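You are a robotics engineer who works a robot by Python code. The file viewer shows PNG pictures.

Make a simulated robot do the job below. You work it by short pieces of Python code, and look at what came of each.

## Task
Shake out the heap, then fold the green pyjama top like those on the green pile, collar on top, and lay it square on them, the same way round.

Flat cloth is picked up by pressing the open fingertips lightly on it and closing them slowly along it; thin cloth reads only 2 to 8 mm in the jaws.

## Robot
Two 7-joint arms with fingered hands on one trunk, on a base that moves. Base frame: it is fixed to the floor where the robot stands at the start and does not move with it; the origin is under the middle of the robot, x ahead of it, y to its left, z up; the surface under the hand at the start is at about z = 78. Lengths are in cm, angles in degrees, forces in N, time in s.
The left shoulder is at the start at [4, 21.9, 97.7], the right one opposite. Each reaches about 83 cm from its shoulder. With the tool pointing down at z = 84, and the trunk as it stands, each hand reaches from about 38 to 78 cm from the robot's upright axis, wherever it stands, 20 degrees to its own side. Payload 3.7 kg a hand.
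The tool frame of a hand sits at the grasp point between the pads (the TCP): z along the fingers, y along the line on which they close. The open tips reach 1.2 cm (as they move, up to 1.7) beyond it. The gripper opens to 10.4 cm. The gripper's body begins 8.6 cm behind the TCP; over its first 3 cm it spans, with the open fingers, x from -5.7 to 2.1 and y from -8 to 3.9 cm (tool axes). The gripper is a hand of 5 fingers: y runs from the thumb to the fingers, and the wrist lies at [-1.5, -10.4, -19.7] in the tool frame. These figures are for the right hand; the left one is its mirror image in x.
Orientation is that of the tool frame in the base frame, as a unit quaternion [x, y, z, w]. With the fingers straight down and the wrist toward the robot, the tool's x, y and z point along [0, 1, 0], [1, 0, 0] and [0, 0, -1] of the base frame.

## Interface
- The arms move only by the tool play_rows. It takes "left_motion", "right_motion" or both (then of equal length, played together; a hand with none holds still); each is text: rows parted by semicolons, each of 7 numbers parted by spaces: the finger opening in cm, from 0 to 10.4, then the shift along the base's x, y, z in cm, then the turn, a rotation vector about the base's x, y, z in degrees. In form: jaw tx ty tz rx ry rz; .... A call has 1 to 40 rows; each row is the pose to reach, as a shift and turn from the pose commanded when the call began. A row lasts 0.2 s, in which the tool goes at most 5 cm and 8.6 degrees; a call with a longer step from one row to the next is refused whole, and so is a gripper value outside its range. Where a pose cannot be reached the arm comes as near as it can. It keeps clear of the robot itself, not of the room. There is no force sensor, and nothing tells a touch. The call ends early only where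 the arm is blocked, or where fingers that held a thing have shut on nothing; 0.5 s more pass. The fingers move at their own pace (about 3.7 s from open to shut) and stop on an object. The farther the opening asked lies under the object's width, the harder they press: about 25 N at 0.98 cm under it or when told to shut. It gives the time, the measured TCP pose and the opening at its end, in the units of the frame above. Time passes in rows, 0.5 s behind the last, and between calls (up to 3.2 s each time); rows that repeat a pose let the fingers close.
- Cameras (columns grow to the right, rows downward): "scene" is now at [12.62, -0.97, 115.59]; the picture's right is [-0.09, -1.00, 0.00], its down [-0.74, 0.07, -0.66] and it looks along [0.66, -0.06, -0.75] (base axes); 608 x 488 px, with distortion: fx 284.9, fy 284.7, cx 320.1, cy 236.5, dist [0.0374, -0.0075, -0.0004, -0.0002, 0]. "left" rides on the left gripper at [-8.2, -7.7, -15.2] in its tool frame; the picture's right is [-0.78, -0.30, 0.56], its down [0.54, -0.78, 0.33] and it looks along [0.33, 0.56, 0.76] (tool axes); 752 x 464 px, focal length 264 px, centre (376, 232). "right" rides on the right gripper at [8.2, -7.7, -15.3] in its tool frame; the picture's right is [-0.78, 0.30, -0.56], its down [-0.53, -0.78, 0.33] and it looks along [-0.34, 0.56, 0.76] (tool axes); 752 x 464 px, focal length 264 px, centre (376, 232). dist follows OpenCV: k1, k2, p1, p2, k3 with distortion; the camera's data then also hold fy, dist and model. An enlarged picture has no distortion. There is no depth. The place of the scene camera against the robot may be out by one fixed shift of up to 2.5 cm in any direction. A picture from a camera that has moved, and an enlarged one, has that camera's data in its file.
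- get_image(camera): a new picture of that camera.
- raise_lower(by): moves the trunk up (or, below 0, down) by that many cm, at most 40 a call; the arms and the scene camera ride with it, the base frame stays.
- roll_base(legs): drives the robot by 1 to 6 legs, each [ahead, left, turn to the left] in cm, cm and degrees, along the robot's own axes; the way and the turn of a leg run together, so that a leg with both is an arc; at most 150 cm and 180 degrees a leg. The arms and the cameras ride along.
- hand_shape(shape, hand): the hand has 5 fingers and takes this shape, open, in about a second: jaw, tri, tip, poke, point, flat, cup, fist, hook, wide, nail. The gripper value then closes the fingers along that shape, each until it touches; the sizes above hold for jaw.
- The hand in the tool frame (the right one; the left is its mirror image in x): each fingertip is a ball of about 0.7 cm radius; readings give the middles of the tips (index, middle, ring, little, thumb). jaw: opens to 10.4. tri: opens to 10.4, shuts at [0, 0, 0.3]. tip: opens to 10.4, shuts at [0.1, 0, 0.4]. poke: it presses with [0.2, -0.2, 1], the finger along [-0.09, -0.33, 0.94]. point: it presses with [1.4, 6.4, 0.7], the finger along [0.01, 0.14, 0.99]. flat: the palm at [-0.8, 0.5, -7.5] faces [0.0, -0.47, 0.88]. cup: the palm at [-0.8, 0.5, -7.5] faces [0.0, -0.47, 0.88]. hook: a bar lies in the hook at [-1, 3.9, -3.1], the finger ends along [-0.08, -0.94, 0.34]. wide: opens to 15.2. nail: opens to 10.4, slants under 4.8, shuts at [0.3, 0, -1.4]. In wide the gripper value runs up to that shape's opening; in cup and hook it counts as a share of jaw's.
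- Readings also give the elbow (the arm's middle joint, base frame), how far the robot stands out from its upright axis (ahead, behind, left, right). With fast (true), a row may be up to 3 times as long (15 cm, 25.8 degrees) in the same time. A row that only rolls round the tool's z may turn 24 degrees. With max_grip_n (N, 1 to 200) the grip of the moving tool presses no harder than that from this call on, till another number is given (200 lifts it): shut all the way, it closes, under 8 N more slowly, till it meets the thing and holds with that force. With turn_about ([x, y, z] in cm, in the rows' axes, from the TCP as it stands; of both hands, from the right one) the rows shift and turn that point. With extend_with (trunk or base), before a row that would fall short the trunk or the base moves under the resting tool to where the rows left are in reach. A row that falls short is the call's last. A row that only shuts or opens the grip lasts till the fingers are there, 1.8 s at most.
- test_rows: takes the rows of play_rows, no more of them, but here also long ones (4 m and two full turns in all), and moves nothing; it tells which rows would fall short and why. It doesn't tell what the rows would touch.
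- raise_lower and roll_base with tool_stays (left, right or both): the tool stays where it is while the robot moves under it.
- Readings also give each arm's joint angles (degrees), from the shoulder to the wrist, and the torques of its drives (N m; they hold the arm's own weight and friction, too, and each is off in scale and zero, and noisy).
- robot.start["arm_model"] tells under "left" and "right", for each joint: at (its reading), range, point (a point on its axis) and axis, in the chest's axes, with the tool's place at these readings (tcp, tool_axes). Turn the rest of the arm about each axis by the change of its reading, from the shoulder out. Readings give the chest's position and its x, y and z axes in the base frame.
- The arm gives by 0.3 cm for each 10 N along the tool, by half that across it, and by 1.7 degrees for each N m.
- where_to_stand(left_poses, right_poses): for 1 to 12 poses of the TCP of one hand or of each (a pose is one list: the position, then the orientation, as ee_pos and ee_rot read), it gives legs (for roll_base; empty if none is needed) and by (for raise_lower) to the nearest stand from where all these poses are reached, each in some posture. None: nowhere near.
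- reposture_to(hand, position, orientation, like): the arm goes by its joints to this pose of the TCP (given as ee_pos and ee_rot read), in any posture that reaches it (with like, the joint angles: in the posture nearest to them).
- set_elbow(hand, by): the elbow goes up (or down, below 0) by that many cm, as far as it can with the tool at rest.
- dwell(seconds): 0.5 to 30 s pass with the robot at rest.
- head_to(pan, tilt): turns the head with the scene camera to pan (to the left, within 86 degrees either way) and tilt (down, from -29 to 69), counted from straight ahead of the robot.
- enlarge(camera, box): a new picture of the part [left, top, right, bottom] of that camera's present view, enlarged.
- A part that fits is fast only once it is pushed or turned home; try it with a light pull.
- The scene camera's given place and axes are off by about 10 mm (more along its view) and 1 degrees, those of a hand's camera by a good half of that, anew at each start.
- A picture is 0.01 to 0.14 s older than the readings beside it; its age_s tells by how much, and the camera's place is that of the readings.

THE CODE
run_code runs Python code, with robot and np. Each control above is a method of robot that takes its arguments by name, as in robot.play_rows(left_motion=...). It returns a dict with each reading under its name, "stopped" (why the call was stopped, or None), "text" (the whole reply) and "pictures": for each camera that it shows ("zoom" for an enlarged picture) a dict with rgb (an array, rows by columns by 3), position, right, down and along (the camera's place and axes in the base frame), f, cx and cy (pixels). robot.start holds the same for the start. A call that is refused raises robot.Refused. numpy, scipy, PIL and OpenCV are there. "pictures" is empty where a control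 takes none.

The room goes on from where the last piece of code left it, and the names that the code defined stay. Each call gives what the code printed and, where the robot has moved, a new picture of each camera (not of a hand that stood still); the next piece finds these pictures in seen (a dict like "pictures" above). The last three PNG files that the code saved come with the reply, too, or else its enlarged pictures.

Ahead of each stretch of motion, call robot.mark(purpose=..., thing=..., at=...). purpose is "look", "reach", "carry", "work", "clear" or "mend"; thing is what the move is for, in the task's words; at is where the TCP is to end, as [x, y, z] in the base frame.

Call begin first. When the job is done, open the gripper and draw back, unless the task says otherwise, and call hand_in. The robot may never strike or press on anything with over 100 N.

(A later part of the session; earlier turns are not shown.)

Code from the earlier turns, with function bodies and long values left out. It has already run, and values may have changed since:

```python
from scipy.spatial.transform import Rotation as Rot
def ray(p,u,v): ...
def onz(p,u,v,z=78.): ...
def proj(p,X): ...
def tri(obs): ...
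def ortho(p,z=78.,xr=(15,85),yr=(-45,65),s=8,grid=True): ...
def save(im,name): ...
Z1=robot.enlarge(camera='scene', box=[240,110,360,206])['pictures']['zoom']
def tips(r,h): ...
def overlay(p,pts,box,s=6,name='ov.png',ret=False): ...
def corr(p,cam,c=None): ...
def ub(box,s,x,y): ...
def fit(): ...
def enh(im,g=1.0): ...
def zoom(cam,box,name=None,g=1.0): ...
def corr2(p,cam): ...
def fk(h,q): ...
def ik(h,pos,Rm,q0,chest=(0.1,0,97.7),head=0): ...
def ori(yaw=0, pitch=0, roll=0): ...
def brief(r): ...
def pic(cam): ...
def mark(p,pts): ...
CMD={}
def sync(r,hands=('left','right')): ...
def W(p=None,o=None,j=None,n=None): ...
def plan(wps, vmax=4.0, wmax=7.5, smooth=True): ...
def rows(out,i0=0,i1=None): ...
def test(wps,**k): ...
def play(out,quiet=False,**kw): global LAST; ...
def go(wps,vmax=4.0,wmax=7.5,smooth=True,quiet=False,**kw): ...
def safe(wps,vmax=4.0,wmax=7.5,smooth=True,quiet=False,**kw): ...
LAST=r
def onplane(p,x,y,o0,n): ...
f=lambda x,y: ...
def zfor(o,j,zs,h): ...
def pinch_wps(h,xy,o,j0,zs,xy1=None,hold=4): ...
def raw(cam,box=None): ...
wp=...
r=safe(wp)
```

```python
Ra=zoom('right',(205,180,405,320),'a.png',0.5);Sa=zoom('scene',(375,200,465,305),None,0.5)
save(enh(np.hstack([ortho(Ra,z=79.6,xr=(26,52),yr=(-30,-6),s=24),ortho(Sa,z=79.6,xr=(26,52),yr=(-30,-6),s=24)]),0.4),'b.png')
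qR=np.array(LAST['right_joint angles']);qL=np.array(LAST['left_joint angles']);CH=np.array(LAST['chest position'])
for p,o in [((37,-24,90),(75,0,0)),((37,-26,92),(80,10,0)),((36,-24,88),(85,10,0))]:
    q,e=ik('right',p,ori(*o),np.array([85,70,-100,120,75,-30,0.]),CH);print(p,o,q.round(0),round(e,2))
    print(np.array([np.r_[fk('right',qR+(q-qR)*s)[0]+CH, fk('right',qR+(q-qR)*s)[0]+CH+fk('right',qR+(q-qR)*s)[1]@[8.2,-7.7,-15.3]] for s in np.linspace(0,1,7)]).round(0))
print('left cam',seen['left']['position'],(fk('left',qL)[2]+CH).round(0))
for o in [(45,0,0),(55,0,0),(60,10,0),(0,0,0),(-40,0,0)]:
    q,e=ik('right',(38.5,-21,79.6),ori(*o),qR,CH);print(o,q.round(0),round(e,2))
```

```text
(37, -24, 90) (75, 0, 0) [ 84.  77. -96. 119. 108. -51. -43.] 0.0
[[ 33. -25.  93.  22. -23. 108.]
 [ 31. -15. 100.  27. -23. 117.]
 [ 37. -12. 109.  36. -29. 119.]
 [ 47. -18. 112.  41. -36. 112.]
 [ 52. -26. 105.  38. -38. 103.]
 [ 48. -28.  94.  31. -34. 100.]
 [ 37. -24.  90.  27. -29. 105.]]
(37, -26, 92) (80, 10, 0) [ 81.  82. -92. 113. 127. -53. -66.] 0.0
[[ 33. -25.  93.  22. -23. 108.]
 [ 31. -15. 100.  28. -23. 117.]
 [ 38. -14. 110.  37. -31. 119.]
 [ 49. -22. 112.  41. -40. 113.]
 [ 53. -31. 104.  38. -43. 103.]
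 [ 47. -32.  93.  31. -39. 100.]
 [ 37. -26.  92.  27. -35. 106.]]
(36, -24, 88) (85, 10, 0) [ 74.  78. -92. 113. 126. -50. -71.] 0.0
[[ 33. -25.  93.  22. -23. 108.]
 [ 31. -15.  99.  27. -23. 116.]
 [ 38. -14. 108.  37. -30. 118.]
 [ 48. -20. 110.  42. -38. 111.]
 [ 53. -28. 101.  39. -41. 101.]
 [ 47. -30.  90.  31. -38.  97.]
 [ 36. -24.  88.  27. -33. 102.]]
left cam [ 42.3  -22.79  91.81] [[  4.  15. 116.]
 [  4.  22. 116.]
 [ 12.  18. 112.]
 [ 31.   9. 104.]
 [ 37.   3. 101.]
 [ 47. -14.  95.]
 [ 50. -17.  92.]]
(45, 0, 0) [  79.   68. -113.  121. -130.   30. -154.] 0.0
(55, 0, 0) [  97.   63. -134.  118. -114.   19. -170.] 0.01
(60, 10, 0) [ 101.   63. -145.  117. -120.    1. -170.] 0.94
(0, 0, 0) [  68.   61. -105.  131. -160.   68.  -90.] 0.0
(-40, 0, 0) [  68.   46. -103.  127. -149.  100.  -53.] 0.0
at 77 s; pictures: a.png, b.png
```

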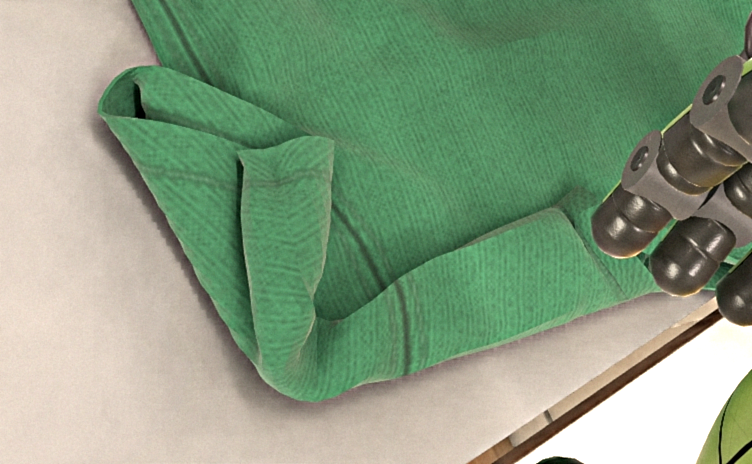

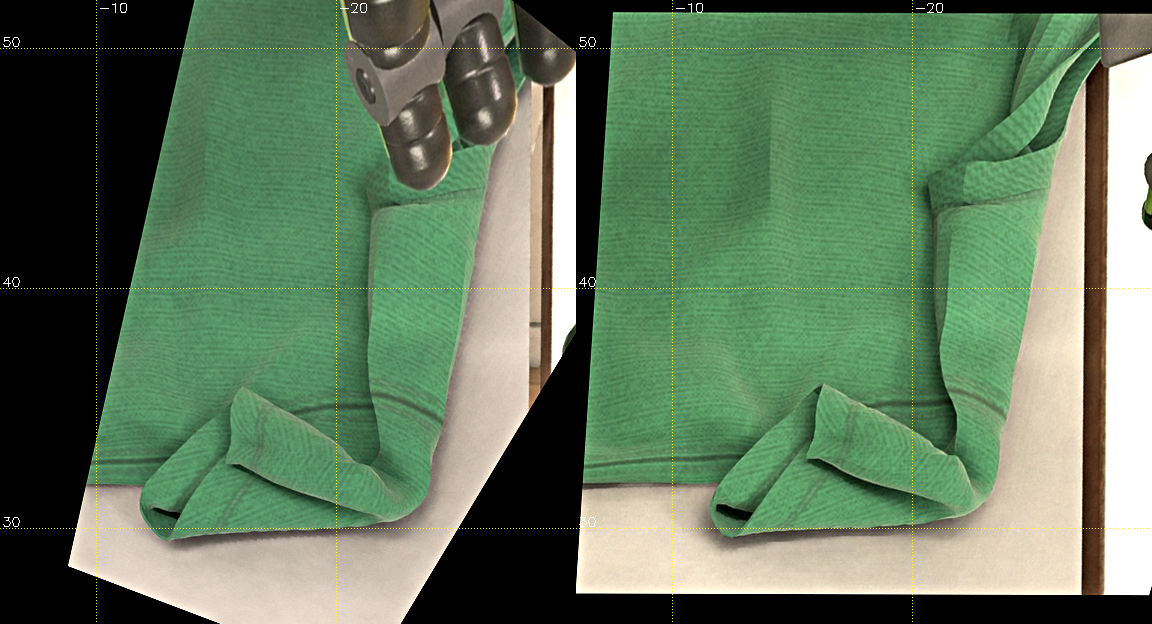

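```python
o=(0,0,0)
for fin,fo in [((22,-28,83),(40,0,25)),((22,-28,83),(20,0,30)),((22,-28,83),(50,0,10)),((22,-28,83),(0,-20,20))]:
    wp={'right':[W((33.6,-18,86),o,4.4,5),W((33.6,-17.6,80.4),o,4.4,3),W((31,-22,87),(fo[0]/2,0,fo[2]/2),0,3),W(fin,fo,0,4),W((36,-24,94),(20,0,5),0,5),W((55,-21,82),(10,0,0),0,6)]}
    print(fo,robot.test_rows(**rows(plan(wp)))['text'].split('fingertips')[0][:400])
    q,e=ik('right',fin,ori(*fo),qR,CH);print(q.round(0),round(e,1))
```

```text
(40, 0, 25) right hand would fall short: row 1, 2, 3, 4, 5, 6, 7, 8, 28 (row 1: joint 4 at its end (1 is at the shoulder); short by 0.9 cm and 3.0 degrees; another posture of the arm reaches the last pose; with extend_with the robot looks for a place from which the rows are in reach)
right 
[ -26.  116.  -35.  129. -154.  -19. -119.] 0.0
(20, 0, 30) right hand would fall short: row 1, 2, 3, 4, 5, 6, 7, 8, 10, 11, 12, 13, 27 (row 1: joint 4 at its end (1 is at the shoulder); short by 0.9 cm and 3.0 degrees; another posture of the arm reaches the last pose; with extend_with the robot looks for a place from which the rows are in reach)
right 
[   9.  107.  -68.  132. -149.  -11. -116.] 0.0
(50, 0, 10) right hand would fall short: row 1, 2, 3, 4, 5, 6, 7, 8, 11, 12, 13, 28 (row 1: joint 4 at its end (1 is at the shoulder); short by 0.9 cm and 3.0 degrees; another posture of the arm reaches the last pose; with extend_with the robot looks for a place from which the rows are in reach)
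right 
[ -21.  117.  -37.  137. -137.   -6. -151.] 0.0
(0, -20, 20) right hand would fall short: row 1, 2, 3, 4, 5, 6, 7, 8, 9, 10, 11, 12, 13, 14, 17, 18 (row 1: joint 4 at its end (1 is at the shoulder); short by 0.9 cm and 3.0 degrees; another posture of the arm reaches the last pose; with extend_with the robot looks for a place from which the rows are in reach)
right 
[  91.  105. -126.  141. -113.   44. -139.] 0.0
at 77 s; pictures: scene
```

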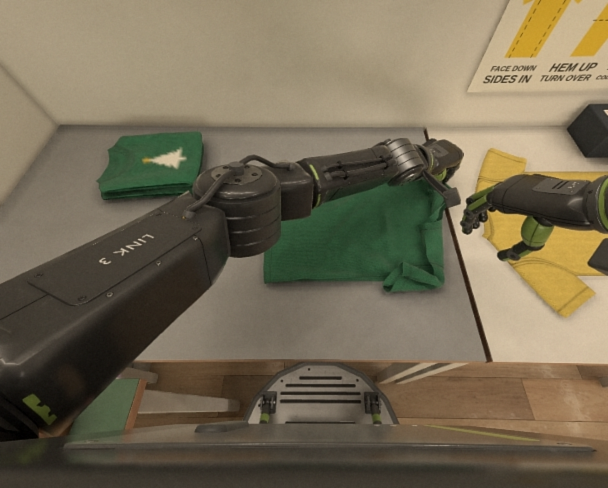

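```python
def chk(h,poses,q0,base=(0,0),hd=0,dz=0):
    ch=np.array([base[0]+0.2,base[1],115.7+dz]); q=np.array(q0,float)
    for p,o in poses:
        q,e=ik(h,p,ori(*o),q,ch,hd); print('  ',h[0],p,o,q.round(0),round(e,1))
RP=[((33.3,-22,89),(15,0,0)),((33.6,-17.6,80.4),(0,0,0)),((30,-23,88),(15,0,10)),((22.5,-28,84),(25,0,22)),((36,-24,94),(15,0,10)),((55,-21,81),(10,0,0)),((70,-20,80),(0,15,0)),((40,-20,81),(10,0,0))]
LP=[((56.6,-28,80.5),(-52,22,0)),((32.5,10,79.3),(-40,0,0)),((38,10,86),(-35,0,0)),((44,10,80),(-30,0,0)),((62,10,79.3),(0,0,0))]
for base,hd in [((0,0),-15),((-4,0),-15),((-3,0),-20)]:
    print(base,hd);chk('right',RP,qR,base,hd);chk('left',LP,qL,base,hd)
```

```text
(0, 0) -15
   r (33.3, -22, 89) (15, 0, 0) [  86.   57. -103.  136. -136.   60. -117.] 0.0
   r (33.6, -17.6, 80.4) (0, 0, 0) [  69.   41. -104.  130. -158.   75.  -93.] 0.0
   r (30, -23, 88) (15, 0, 10) [  80.   68. -101.  138. -131.   47. -124.] 0.0
   r (22.5, -28, 84) (25, 0, 22) [ 110.   82. -145.  132.  -97.   23. -170.] 1.3
   r (36, -24, 94) (15, 0, 10) [ 115.   58. -126.  128. -111.   37. -127.] 0.0
   r (55, -21, 81) (10, 0, 0) [  92.   21. -122.   81. -119.   32. -121.] 0.0
   r (70, -20, 80) (0, 15, 0) [  78.   -2. -119.   32. -116.   19. -127.] 0.0
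   r (40, -20, 81) (10, 0, 0) [  85.   40. -116.  118. -147.   52. -102.] 0.0
   l (56.6, -28, 80.5) (-52, 22, 0) [ 59.   4. -78.  60.  24. -29.  40.] 0.0
   l (32.5, 10, 79.3) (-40, 0, 0) [ 36.  70. -82. 142.  12. -58.  63.] 0.5
   l (38, 10, 86) (-35, 0, 0) [ 48.  71. -72. 142.  35. -64.  57.] 0.5
   l (44, 10, 80) (-30, 0, 0) [ 44.  65. -73. 127.  28. -58.  58.] 0.0
   l (62, 10, 79.3) (0, 0, 0) [ 54.  44. -69.  90.  32. -67.  65.] 0.0
(-4, 0) -15
   r (33.3, -22, 89) (15, 0, 0) [  87.   52. -102.  128. -132.   57. -121.] 0.0
   r (33.6, -17.6, 80.4) (0, 0, 0) [  71.   38. -103.  122. -154.   71.  -96.] 0.0
   r (30, -23, 88) (15, 0, 10) [  82.   62. -100.  130. -127.   46. -126.] 0.0
   r (22.5, -28, 84) (25, 0, 22) [ 110.   73. -145.  127.  -91.   18. -170.] 1.2
   r (36, -24, 94) (15, 0, 10) [ 117.   50. -128.  119. -105.   32. -130.] 0.0
   r (55, -21, 81) (10, 0, 0) [  92.   14. -126.   68. -104.   27. -133.] 0.0
   r (70, -20, 80) (0, 15, 0) [  72.  -11. -110.    8.  -89.   18. -165.] 2.3
   r (40, -20, 81) (10, 0, 0) [  75.   39. -100.  109. -142.   54. -117.] 0.0
   l (56.6, -28, 80.5) (-52, 22, 0) [ 64.   0. -84.  47.  39. -21.  32.] 0.0
   l (32.5, 10, 79.3) (-40, 0, 0) [ 48.  70. -88. 137.  19. -54.  61.] 0.0
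   l (38, 10, 86) (-35, 0, 0) [ 60.  70. -81. 136.  39. -59.  56.] 0.0
   l (44, 10, 80) (-30, 0, 0) [ 56.  63. -83. 119.  34. -53.  57.] 0.0
   l (62, 10, 79.3) (0, 0, 0) [ 63.  41. -78.  79.  38. -60.  64.] 0.0
(-3, 0) -20
   r (33.3, -22, 89) (15, 0, 0) [  87.   47. -101.  126. -131.   57. -123.] 0.0
   r (33.6, -17.6, 80.4) (0, 0, 0) [  71.   33. -102.  121. -153.   70.  -98.] 0.0
   r (30, -23, 88) (15, 0, 10) [  82.   57. -100.  128. -125.   47. -129.] 0.0
   r (22.5, -28, 84) (25, 0, 22) [ 104.   67. -138.  125.  -90.   19. -170.] 1.4
   r (36, -24, 94) (15, 0, 10) [ 113.   45. -123.  117. -103.   33. -132.] 0.0
   r (55, -21, 81) (10, 0, 0) [  89.    9. -122.   64. -102.   29. -139.] 0.0
   r (70, -20, 80) (0, 15, 0) [  72.  -16. -110.    8.  -91.   18. -165.] 3.1
   r (40, -20, 81) (10, 0, 0) [  75.   33. -101.  107. -141.   53. -118.] 0.0
   l (56.6, -28, 80.5) (-52, 22, 0) [ 60.   9. -77.  59.  28. -27.  39.] 0.0
   l (32.5, 10, 79.3) (-40, 0, 0) [ 40.  76. -85. 141.  12. -54.  68.] 0.0
   l (38, 10, 86) (-35, 0, 0) [ 52.  78. -77. 141.  35. -59.  60.] 0.0
   l (44, 10, 80) (-30, 0, 0) [ 49.  71. -79. 125.  30. -53.  61.] 0.0
   l (62, 10, 79.3) (0, 0, 0) [ 58.  50. -74.  87.  36. -62.  68.] 0.0
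at 77 s; pictures: none, as the robot has not moved
```

```python
robot.mark(purpose='reach',thing='green pyjama top (near cuff)',at=[33.6,-17.6,80.4])
r=robot.roll_base(legs=[[-3,0,-15]],tool_stays='both');LAST=r;brief(r);sync(r)
o=(0,0,0)
for fin,fo in [((22.5,-28,84),(10,0,15)),((22.5,-28,84),(0,0,15)),((22.5,-28,84),(20,0,10)),((22.5,-28,84),(0,-10,10))]:
    wp={'right':[W((33.6,-18,86),o,4.4,5),W((33.6,-17.6,80.4),o,4.4,3),W((30,-24,88),(fo[0]/2,0,fo[2]/2),0,3),W(fin,fo,0,4),W((36,-24,94),(5,0,5),0,5),W((55,-21,82),(0,0,0),0,6)]}
    print(fo,robot.test_rows(**rows(plan(wp)))['text'].split('fingertips')[0][:400])
```

```text
t 80.1 stopped None
left [56.6, -27.99, 80.54] [0.929, 0.318, 0.062, 0.179] gap 0.72 q [64.1, 1.4, -84.1, 51.3, 33.9, -22.8, 37.6] tq [17.67, -1.8, 5.63, 3.2, -0.35, 0.86, 0.08]
right [33.12, -25.14, 92.95] [0.463, 0.887, -0.004, 0.0] gap 4.26 q [101.2, 60.9, -109.1, 125.0, -102.8, 44.1, -160.8] tq [10.81, -0.02, 5.78, 1.18, -0.24, -0.6, 0.08]
[-2.7, 0.11, 115.7] [-3.28, 0.4, -15.0]
(10, 0, 15) right hand would fall short: row 26, 27 (row 26: the arm would meet the other arm; short by 2.1 cm and 1.0 degrees; another posture of the arm reaches the last pose; with extend_with the robot looks for a place from which the rows are in reach)
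right 
(0, 0, 15) right hand would fall short: row 26, 27 (row 26: the arm would meet the other arm; short by 2.1 cm and 1.0 degrees; another posture of the arm reaches the last pose; with extend_with the robot looks for a place from which the rows are in reach)
right 
(20, 0, 10) right hand would fall short: row 26, 27 (row 26: the arm would meet the other arm; short by 2.1 cm and 1.0 degrees; another posture of the arm reaches the last pose; with extend_with the robot looks for a place from which the rows are in reach)
right 
(0, -10, 10) right hand would fall short: row 26, 27 (row 26: the arm would meet the other arm; short by 2.1 cm and 1.0 degrees; another posture of the arm reaches the last pose; with extend_with the robot looks for a place from which the rows are in reach)
right
at 80 s; pictures: scene
```

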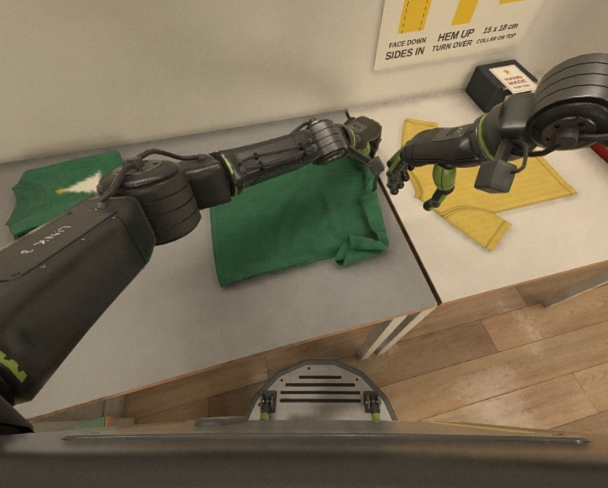

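```python
r=safe({'right':[W((33.5,-17.8,85.5),(-5,0,0),4.4,6)]})
Ra=zoom('right',(250,200,470,400),'a.png',0.5);Sn=pic('scene')
G=[(35.4,-16.35,80.7),(32.2,-15.85,80.6)]
save(enh(mark(Ra,G+list(tips(r,'right'))),0.5),'a.png')
save(enh(np.hstack([ortho(Ra,z=80.6,xr=(26,46),yr=(-30,-6),s=24),ortho(Sn,z=80.6,xr=(26,46),yr=(-30,-6),s=24)]),0.4),'b.png')
```

```text
t 81.8 stopped None
left [56.59, -27.97, 80.57] [0.929, 0.318, 0.063, 0.18] gap 0.72 q [64.0, 1.3, -84.1, 51.4, 33.7, -23.0, 37.7] tq [17.36, -2.14, 5.65, 3.27, -0.28, 0.92, 0.09]
right [33.48, -17.74, 85.52] [0.738, 0.675, 0.001, 0.001] gap 4.26 q [82.0, 38.0, -105.3, 130.0, -146.3, 78.0, -87.4] tq [12.41, 0.81, 5.34, 2.18, -0.72, 0.0, 0.02]
[-2.64, 0.2, 115.7] [-3.28, 0.4, -15.0]
err {'right': 0.07}
at 82 s; pictures: scene, right, a.png, b.png
```

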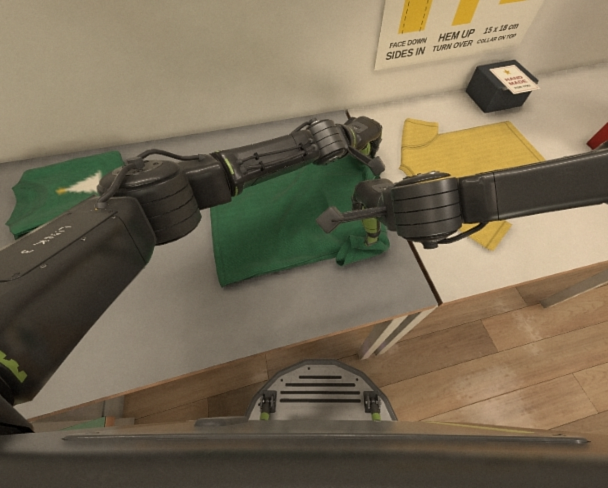

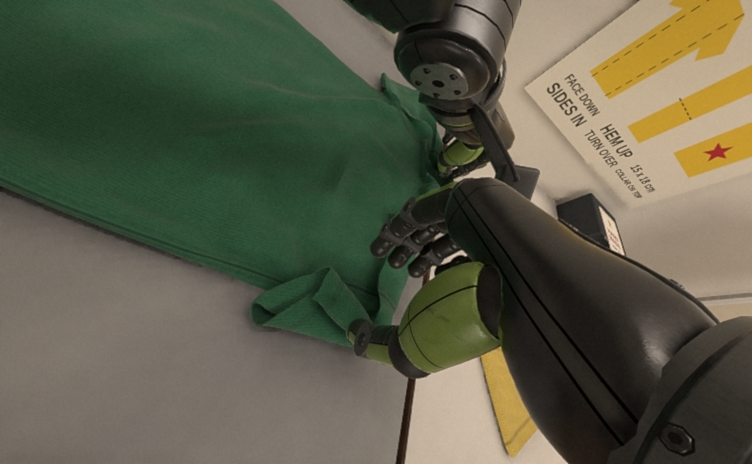

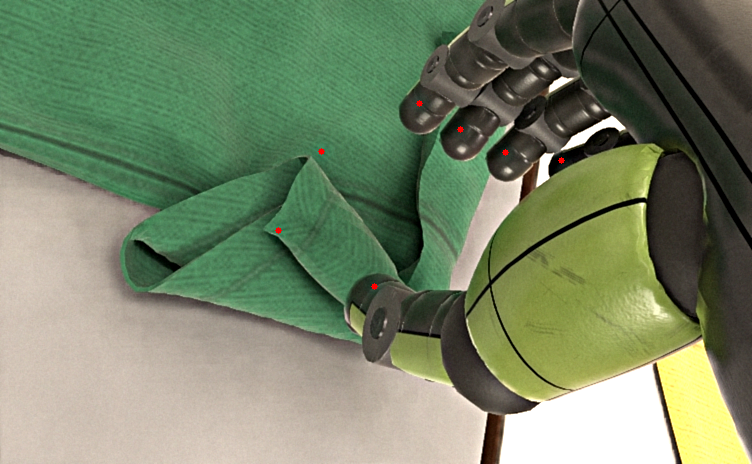

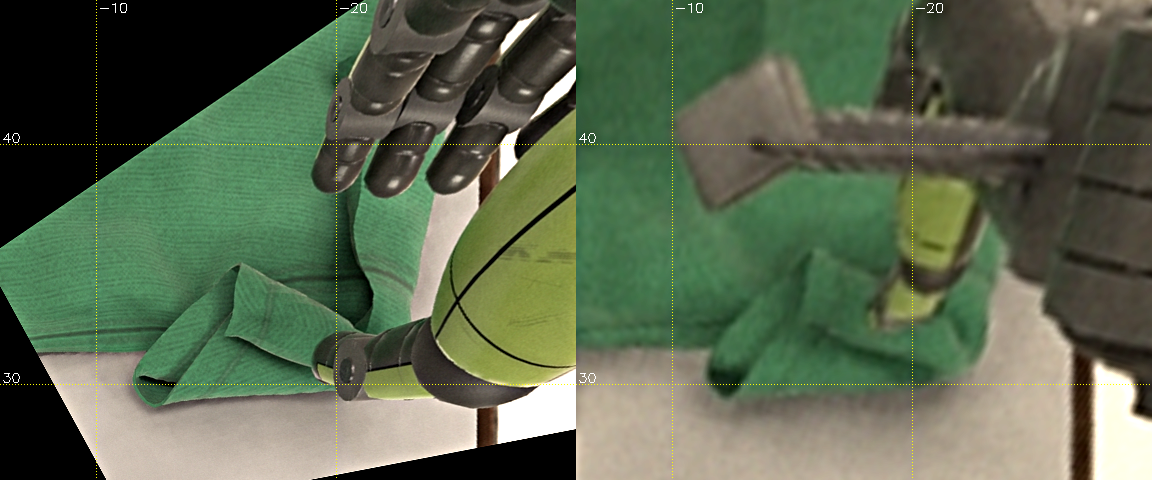

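```python
o=(-5,0,0)
r=safe({'right':pinch_wps('right',(33.0,-17.3),o,4.4,79.1)},max_grip_n=8)
print(r['right_fingertips'])
zoom('right',(250,200,470,400),'a.png',0.5)
robot.mark(purpose='work',thing='green pyjama top (spread the near sleeve)',at=[22.5,-28,84])
r=safe({'right':[W((32.8,-17.8,82),None,None,2),W((31,-22,87),(0,0,5),None,3)]})
zoom('right',(200,180,470,430),'b.png',0.5);
```

```text
t 85.6 stopped None
left [56.58, -27.98, 80.57] [0.929, 0.318, 0.063, 0.18] gap 0.72 q [64.0, 1.3, -84.1, 51.4, 33.7, -22.9, 37.7] tq [17.65, -1.97, 5.57, 3.01, -0.24, 0.94, 0.06]
right [32.98, -17.26, 80.14] [0.737, 0.676, 0.001, 0.001] gap 1.06 q [75.2, 36.1, -109.2, 125.7, -155.3, 75.5, -84.9] tq [12.25, 0.87, 4.72, 3.26, -0.81, 0.07, 0.04]
[-2.66, 0.18, 115.7] [-3.28, 0.4, -15.0]
err {'right': 0.06}
[[0.47, 1.02, 0.27], [-1.14, 1.06, 0.22], [-2.77, 0.96, -0.07], [-4.44, 1.01, -1.18], [0.07, -0.54, 0.09]]
t 87.4 stopped None
left [56.61, -27.95, 80.53] [0.929, 0.318, 0.063, 0.18] gap 0.72 q [64.0, 1.3, -84.2, 51.2, 33.9, -22.7, 37.6] tq [17.98, -1.62, 5.43, 2.91, -0.31, 0.83, 0.08]
right [31.02, -21.88, 87.01] [0.707, 0.706, 0.031, -0.033] gap 0.65 q [85.6, 54.1, -107.3, 135.4, -143.7, 63.1, -96.7] tq [10.91, 0.68, 5.15, 2.15, -0.72, -0.1, 0.1]
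[-2.66, 0.16, 115.74] [-3.28, 0.4, -15.0]
err {'right': 0.12}
at 88 s; pictures: scene, right, a.png, b.png
```

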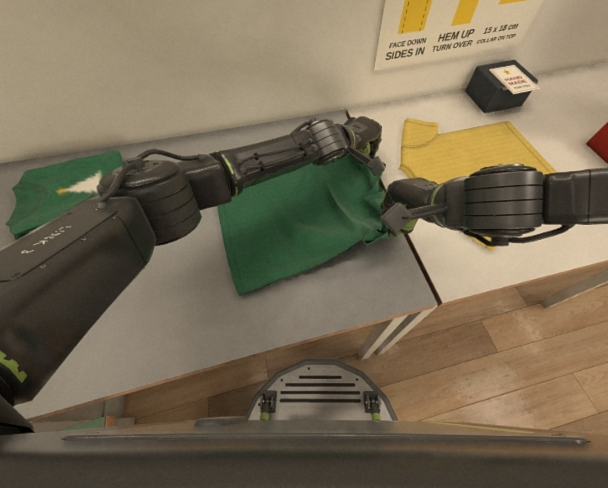

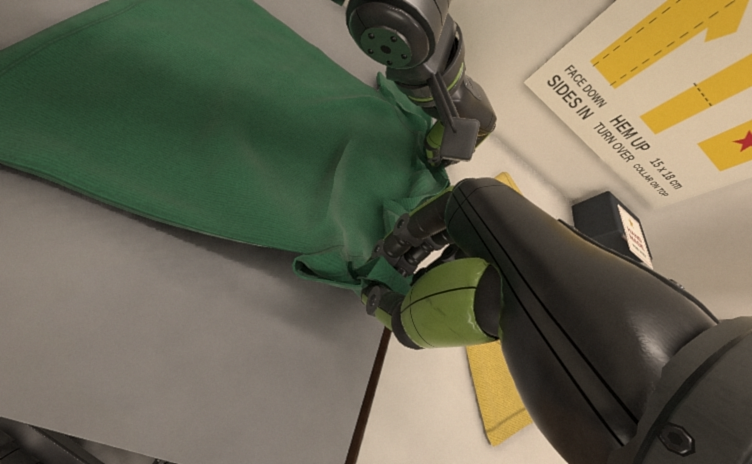

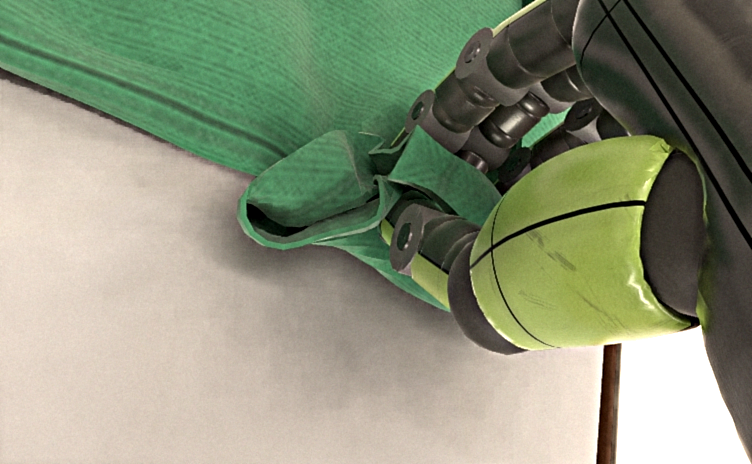

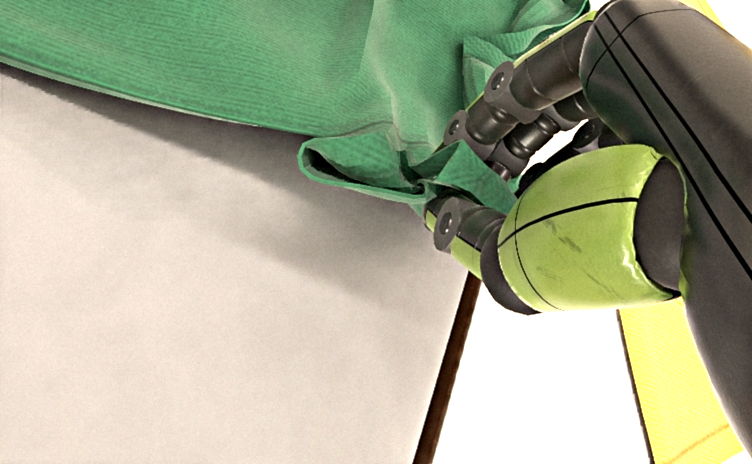

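```python
Sn=pic('scene');save(enh(ortho(Sn,z=78.6,xr=(18,78),yr=(-36,32),s=12),0.4),'a.png')
RP=[((29.5,5,79.3),(50,0,0)),((32,-8,104),(50,22,0)),((33,-22,127),(50,45,0)),((33,0,102),(55,25,0)),((33,21,80.5),(55,0,0)),((61,-28,79.3),(10,5,0)),((40,-14,81),(10,0,0))]
LP=[((58,8,79.3),(-45,0,0)),((60,-8,104),(-40,22,0)),((60,-22,127),(-40,48,0)),((60,0,102),(-40,25,0)),((60,21,80.5),(-40,0,0)),((51,21,80.5),(-40,0,0)),((34,21,79.3),(-40,0,0))]
qR=np.array(LAST['right_joint angles']);qL=np.array(LAST['left_joint angles'])
for base,hd in [((-3.3,0.4),0)]:
    print(base,hd);chk('right',RP,qR,base,hd);chk('left',LP,qL,base,hd)
```

```text
(-3.3, 0.4) 0
   r (29.5, 5, 79.3) (50, 0, 0) [  76.   21. -113.  121. -153.   57. -108.] 0.0
   r (32, -8, 104) (50, 22, 0) [ 102.   67.  -95.  142. -114.   39. -140.] 1.8
   r (33, -22, 127) (50, 45, 0) [  57.   41.   19.  125.  -85.   94. -170.] 0.0
   r (33, 0, 102) (55, 25, 0) [  34.   21.  -28.  141. -133.   86. -167.] 0.0
   r (33, 21, 80.5) (55, 0, 0) [  34.   -9.  -64.   91. -162.   77. -163.] 0.0
   r (61, -28, 79.3) (10, 5, 0) [  46.   36.  -43.   69. -135.   50. -170.] 0.0
   r (40, -14, 81) (10, 0, 0) [  26.   38.  -45.  122. -159.   81. -135.] 0.0
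   l (58, 8, 79.3) (-45, 0, 0) [ 65.  24. -77.  64.  73. -46.  -8.] 0.0
   l (60, -8, 104) (-40, 22, 0) [ 79.  12. -67.  76.  53. -51.  24.] 0.0
   l (60, -22, 127) (-40, 48, 0) [ 95.  -8. -60.  59.  37. -41.  36.] 0.0
   l (60, 0, 102) (-40, 25, 0) [ 75.  26. -68.  85.  57. -44.  21.] 0.0
   l (60, 21, 80.5) (-40, 0, 0) [ 62.  33. -65.  60.  79. -50. -23.] 0.0
   l (51, 21, 80.5) (-40, 0, 0) [ 54.  48. -66.  89.  70. -49.  -5.] 0.0
   l (34, 21, 79.3) (-40, 0, 0) [ 36.  69. -65. 125.  47. -44.  21.] 0.0
at 88 s; pictures: a.png
```

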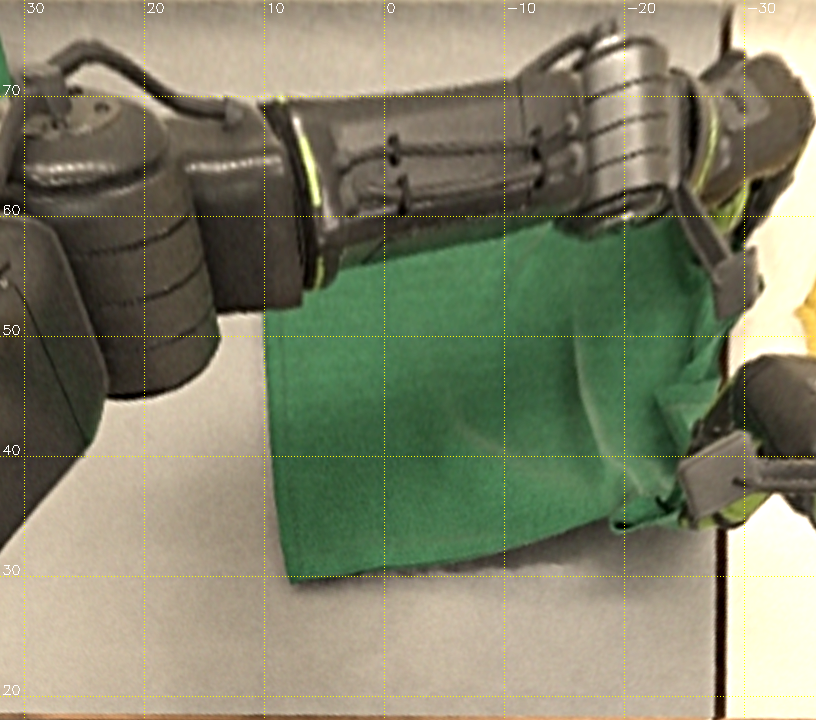

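```python
robot.mark(purpose='mend',thing='green pyjama top (take it by the hem corners)',at=[32,5.5,79.3])
r=safe({'right':[W((30.5,-21,83),None,1.3,3),W(j=3.5,n=4),W((32,-18,92),(25,0,0),5.5,4)],
        'left':[W(j=1.3),W(j=3.5),W((56,-18,90),(-48,18,0),5.5)]},quiet=True)
r=safe({'left':[W((57,10,92),(-45,10,0),6,7)]},quiet=True)
r=robot.roll_base(legs=[[0,0,15]],tool_stays='left');LAST=r;brief(r);sync(r)
qR=np.array(r['right_joint angles']);CH=np.array(r['chest position'])
tp=(32,4,90);to=(50,0,0)
q,e=ik('right',tp,ori(*to),np.array([75,35,-100,125,35,-50,55.]),CH);print(q.round(0),e)
print(np.array([fk('right',qR+(q-qR)*s)[0]+CH for s in np.linspace(0,1,7)]).round(0))
```

```text
t 97.4 stopped None
left [56.96, 9.94, 92.04] [0.92, 0.382, 0.033, 0.08] gap 5.85 q [77.8, 38.7, -82.3, 85.8, 78.7, -42.4, 2.4] tq [16.1, 0.49, 8.03, 1.34, 0.1, 1.01, 0.03]
right [35.5, -8.24, 92.05] [0.422, 0.907, 0.001, 0.001] gap 5.43 q [98.9, 49.0, -108.9, 133.4, -126.0, 53.1, -122.3] tq [11.29, 0.43, 5.5, 1.07, -0.57, -0.38, 0.04]
[-2.67, 0.36, 115.64] [-3.02, 0.32, 0.0]
[ 83.  27. -97. 127.  48. -64.  60.] 0.0007691762535917813
[[ 35.  -8.  92.]
 [ 26.   2.  97.]
 [ 25.   9. 106.]
 [ 32.  11. 111.]
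 [ 38.  11. 107.]
 [ 39.   8.  98.]
 [ 32.   4.  90.]]
at 97 s; pictures: scene, right, left
```

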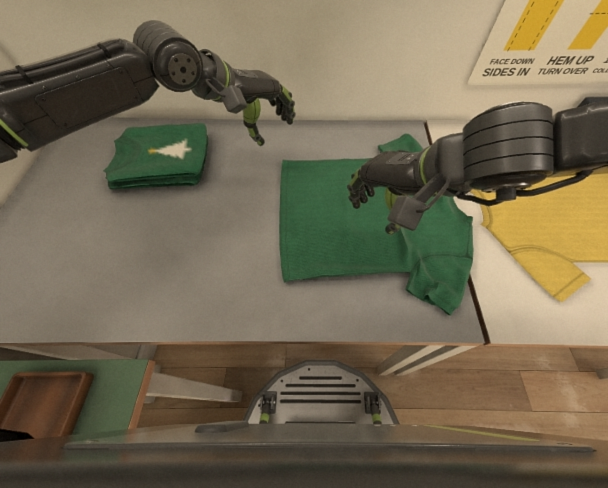

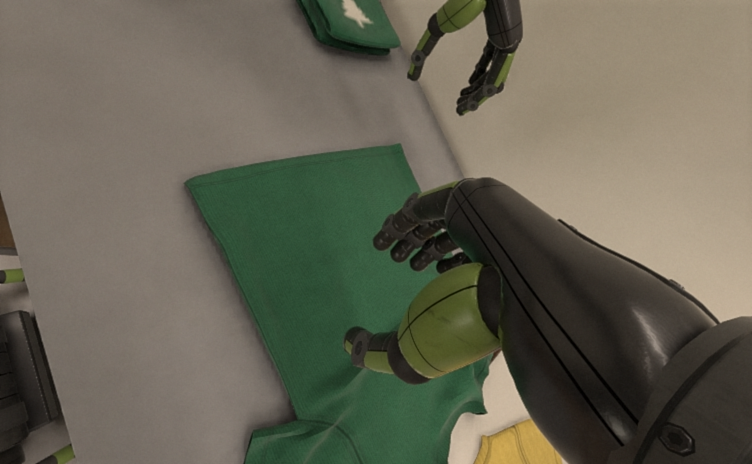

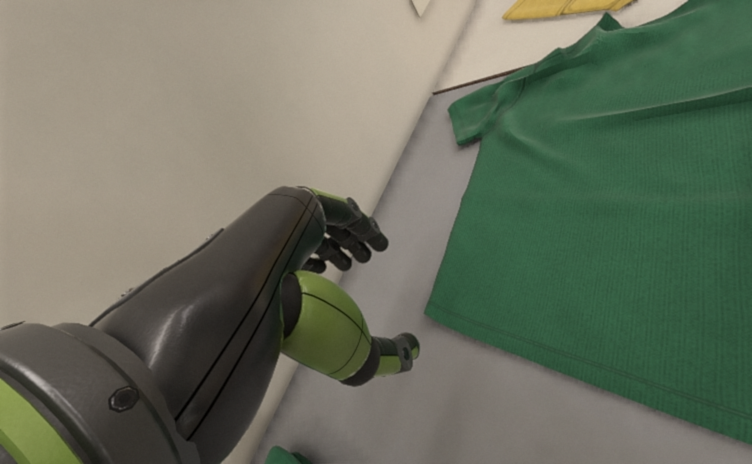

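```python
Sn=pic('scene');Ln=pic('left');Rn=pic('right')
Sa=zoom('scene',(270,115,520,330),None)
a=ortho(Sa,z=78.7,xr=(18,78),yr=(-38,14),s=13);b=ortho(Ln,z=78.7,xr=(18,78),yr=(-38,14),s=13)
save(enh(np.hstack([a,b]),0.5),'a.png')
La=zoom('left',(430,0,700,170),'b.png',0.6)
Sb=zoom('scene',(385,190,505,325),'c.png',0.6)
```

```text
at 97 s; pictures: a.png, b.png, c.png
```

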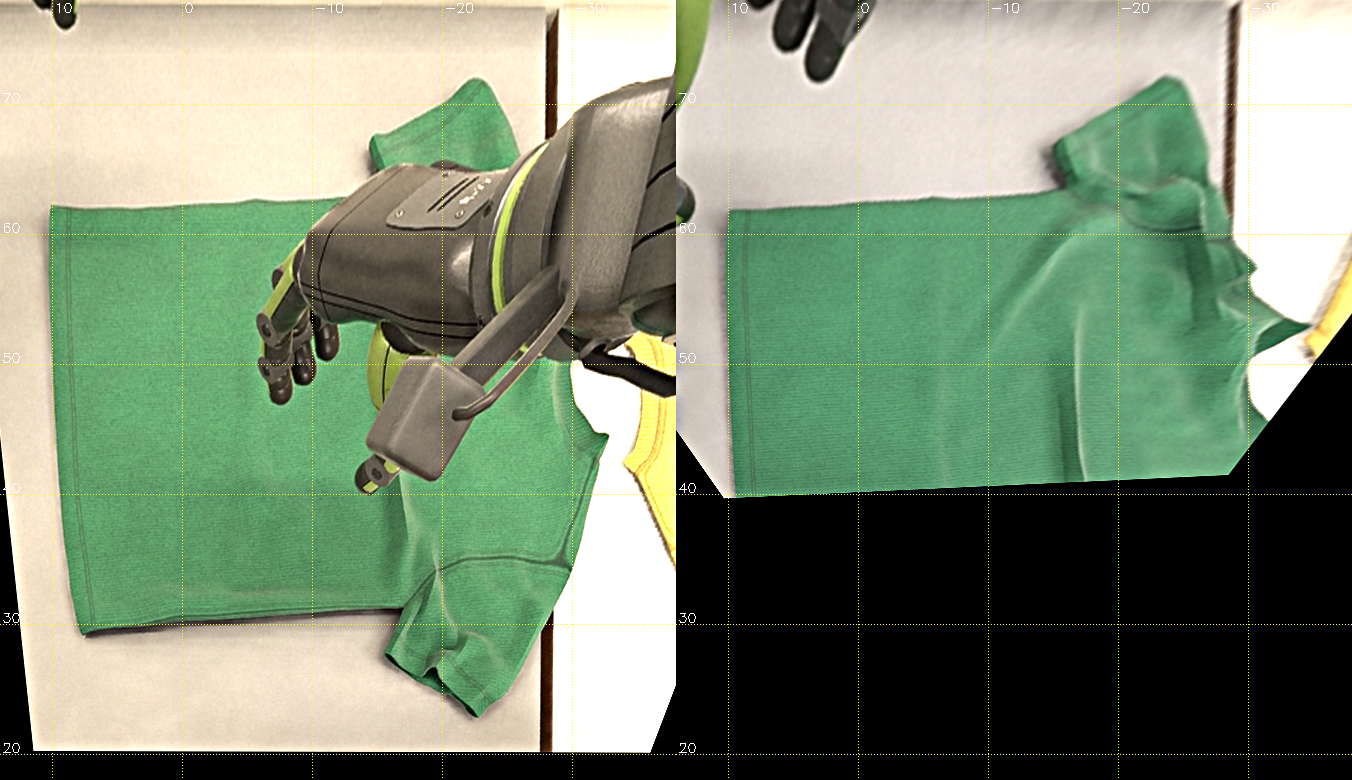

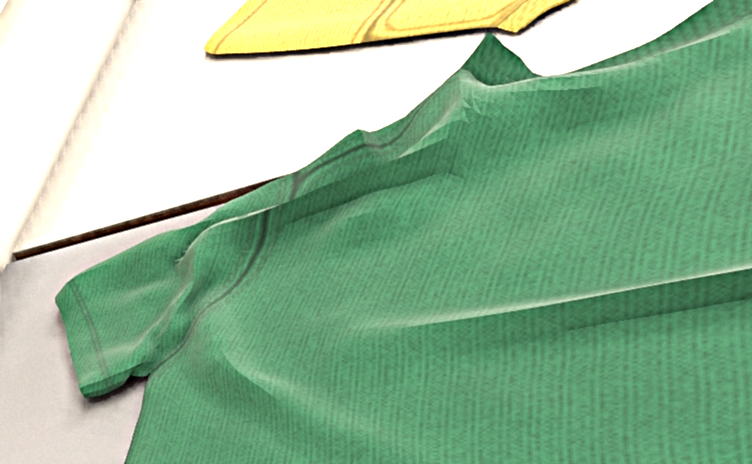

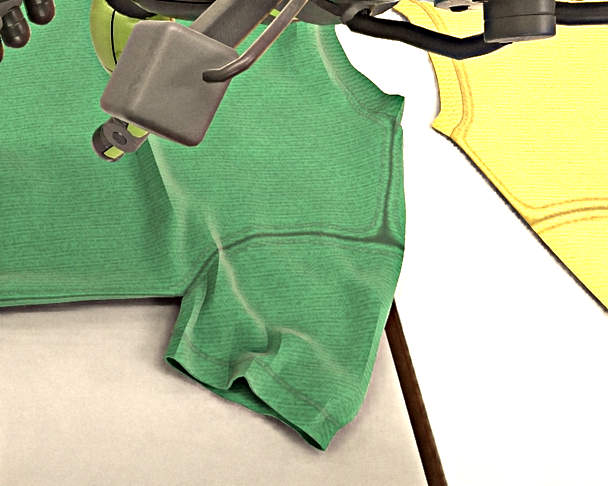

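```python
Pz=raw('scene',(98,108,218,204));Pr=raw('right',(285,0,410,77))
save(enh(Pz['rgb'],0.5),'a.png');save(enh(Pr['rgb'],0.5),'b.png')
ims=[ortho(corr(p,'scene'),z=82.2,xr=(48,76),yr=(24,56),s=18) for p in (Pz,Z1)]
save(enh(np.hstack(ims),0.4),'c.png')
```

```text
at 97 s; pictures: a.png, b.png, c.png
```

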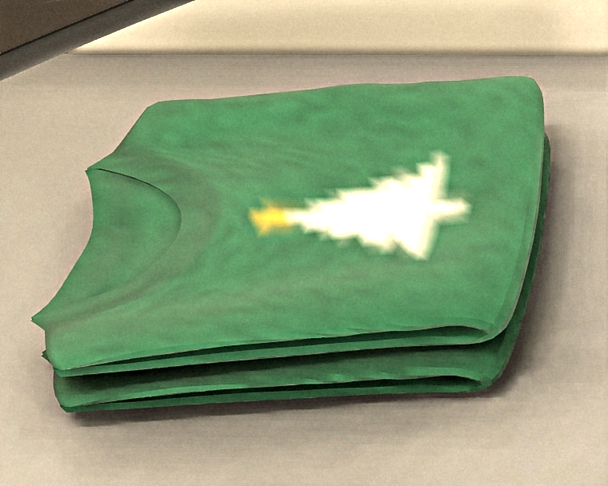

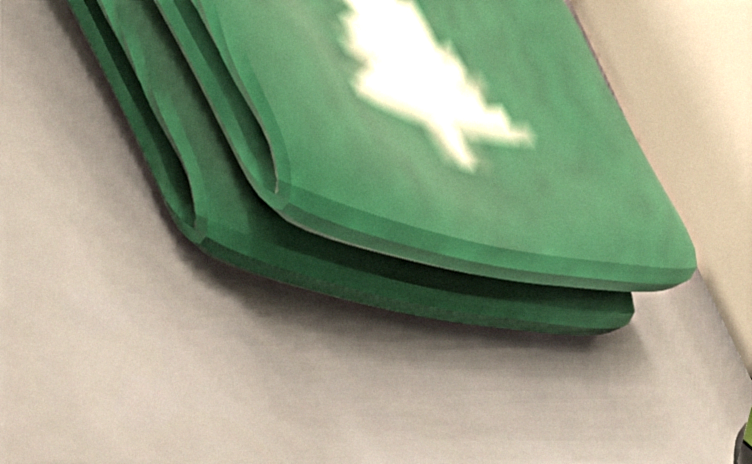

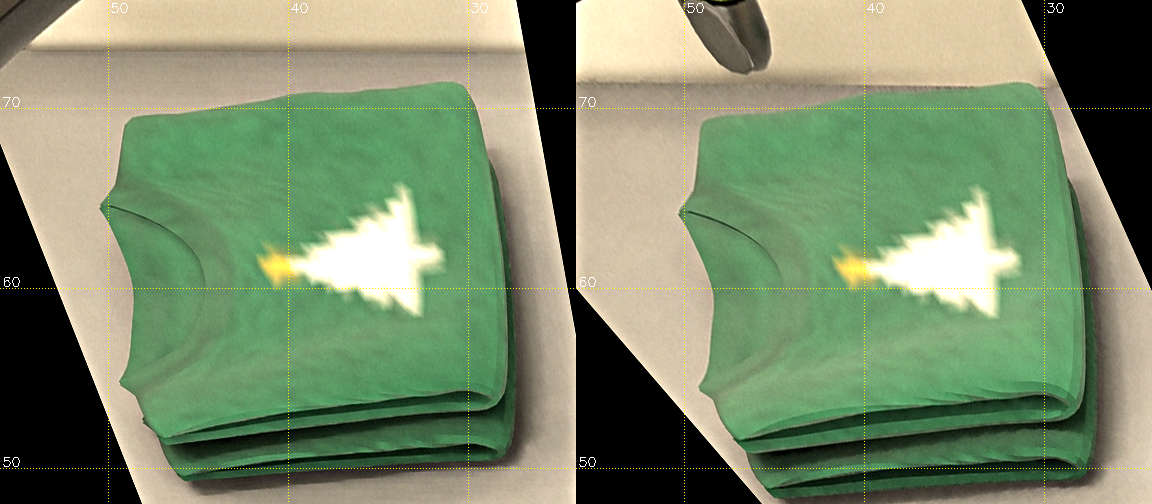

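```python
robot.mark(purpose='reach',thing='green pyjama top (hem corners)',at=[31,5.2,79.2])
tp=(30.5,4,89);to=(25,0,0)
q,e=ik('right',tp,ori(*to),np.array([75,35,-100,125,25,-60,75.]),CH);print(q.round(0),e)
print(np.array([fk('right',qR+(q-qR)*s)[0]+CH for s in np.linspace(0,1,7)]).round(0))
r=robot.reposture_to(hand='right',position=list(tp),orientation=list(Rot.from_matrix(ori(*to)).as_quat()),like=[float(x) for x in q]);LAST=r;brief(r);sync(r,['right'])
Rn=pic('right');Sn=pic('scene');Ln=pic('left')
save(enh(np.hstack([ortho(Rn,z=78.7,xr=(22,42),yr=(-4,16),s=24),ortho(Ln,z=78.7,xr=(50,70),yr=(-4,16),s=24)]),0.4),'a.png')
save(enh(ortho(zoom('scene',(370,110,510,250)),z=78.7,xr=(38,78),yr=(-38,-6),s=18),0.5),'b.png')
```

```text
[ 79.  18. -96. 130.  38. -88.  89.] 0.0014151037965516602
[[ 35.  -8.  92.]
 [ 25.   4.  98.]
 [ 24.  11. 108.]
 [ 31.  13. 112.]
 [ 38.  12. 106.]
 [ 37.   9.  97.]
 [ 31.   4.  89.]]
t 102.8 stopped None
left [56.99, 10.01, 92.01] [0.92, 0.382, 0.033, 0.08] gap 5.85 q [77.7, 38.7, -81.9, 85.9, 78.6, -42.7, 2.4] tq [16.2, 1.2, 7.78, 1.56, -0.03, 1.01, 0.07]
right [30.51, 3.97, 89.03] [0.537, 0.843, 0.001, 0.001] gap 5.47 q [76.3, 18.4, -93.9, 130.8, 37.6, -90.4, 86.7] tq [12.12, 0.22, 5.12, 2.58, -0.9, 0.17, -0.02]
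[-2.66, 0.46, 115.55] [-3.02, 0.32, 0.0]
at 103 s; pictures: scene, right, a.png, b.png
```

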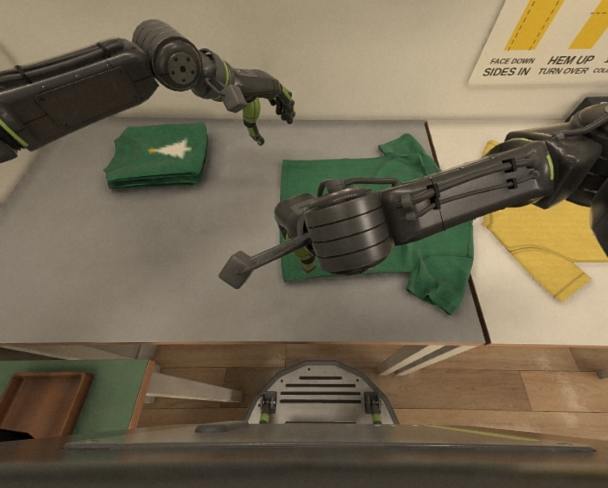

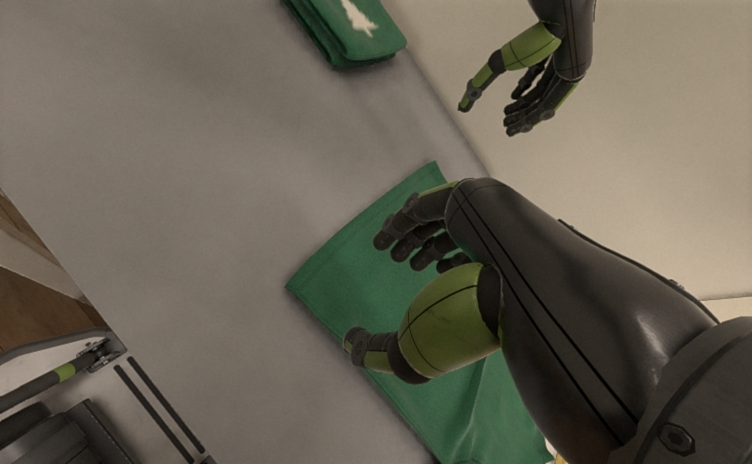

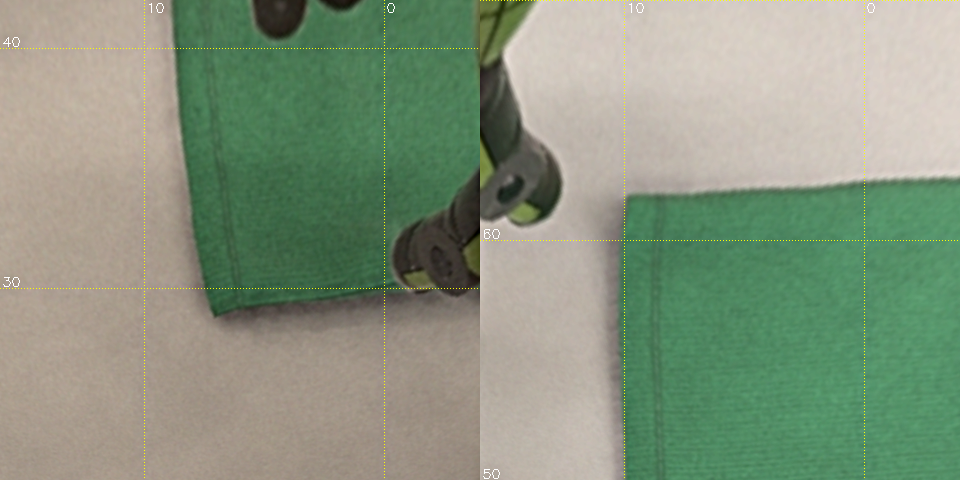

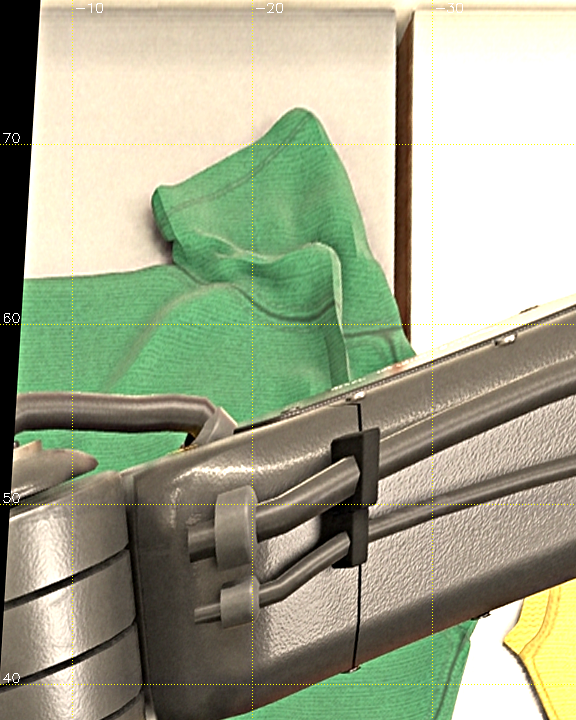

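```python
CMD['right']['j']=5.5
oR=(25,5,0);oL=(-15,0,0)
wp={'right':[W((29.2,4.0,83),oR,3.4,5)]+pinch_wps('right',(29.1,4.0),oR,3.4,78.0,(30.5,4.6)),
    'left':[W((61.9,7.6,83),oL,3.4,5)]+pinch_wps('left',(62.0,7.6),oL,3.4,78.15,(60.5,8.0))}
r=safe(wp,max_grip_n=8)
print(r['right_fingertips'],r['left_fingertips'])
zoom('right',(270,200,450,350),'a.png',0.5);zoom('left',(302,200,482,350),'b.png',0.5);
```

```text
t 108.3 stopped None
left [60.59, 7.91, 79.61] [0.793, 0.609, 0.002, 0.002] gap 0.34 q [70.8, 20.8, -88.1, 66.7, 49.8, -48.5, 44.1] tq [14.26, 0.4, 4.46, 0.88, -0.27, 0.21, -0.02]
right [30.47, 4.6, 79.26] [0.535, 0.844, 0.035, 0.021] gap 0.0 q [66.1, 18.0, -107.6, 123.5, 15.0, -82.2, 91.5] tq [10.41, -0.27, 3.82, 3.74, -0.26, -0.02, -0.02]
[-2.76, 0.37, 115.65] [-3.02, 0.32, 0.0]
err {'right': 0.2, 'left': 0.4}
[[0.72, 0.41, 0.52], [-1.12, 0.36, 0.44], [-2.83, -0.04, 0.03], [-4.27, 0.21, -1.31], [-0.1, -0.77, 0.48]] [[-0.59, 0.54, 0.26], [1.1, 0.72, 0.38], [2.67, 0.39, 0.01], [4.21, 0.46, -1.19], [-0.09, -0.36, 0.12]]
at 108 s; pictures: scene, right, left, a.png, b.png
```

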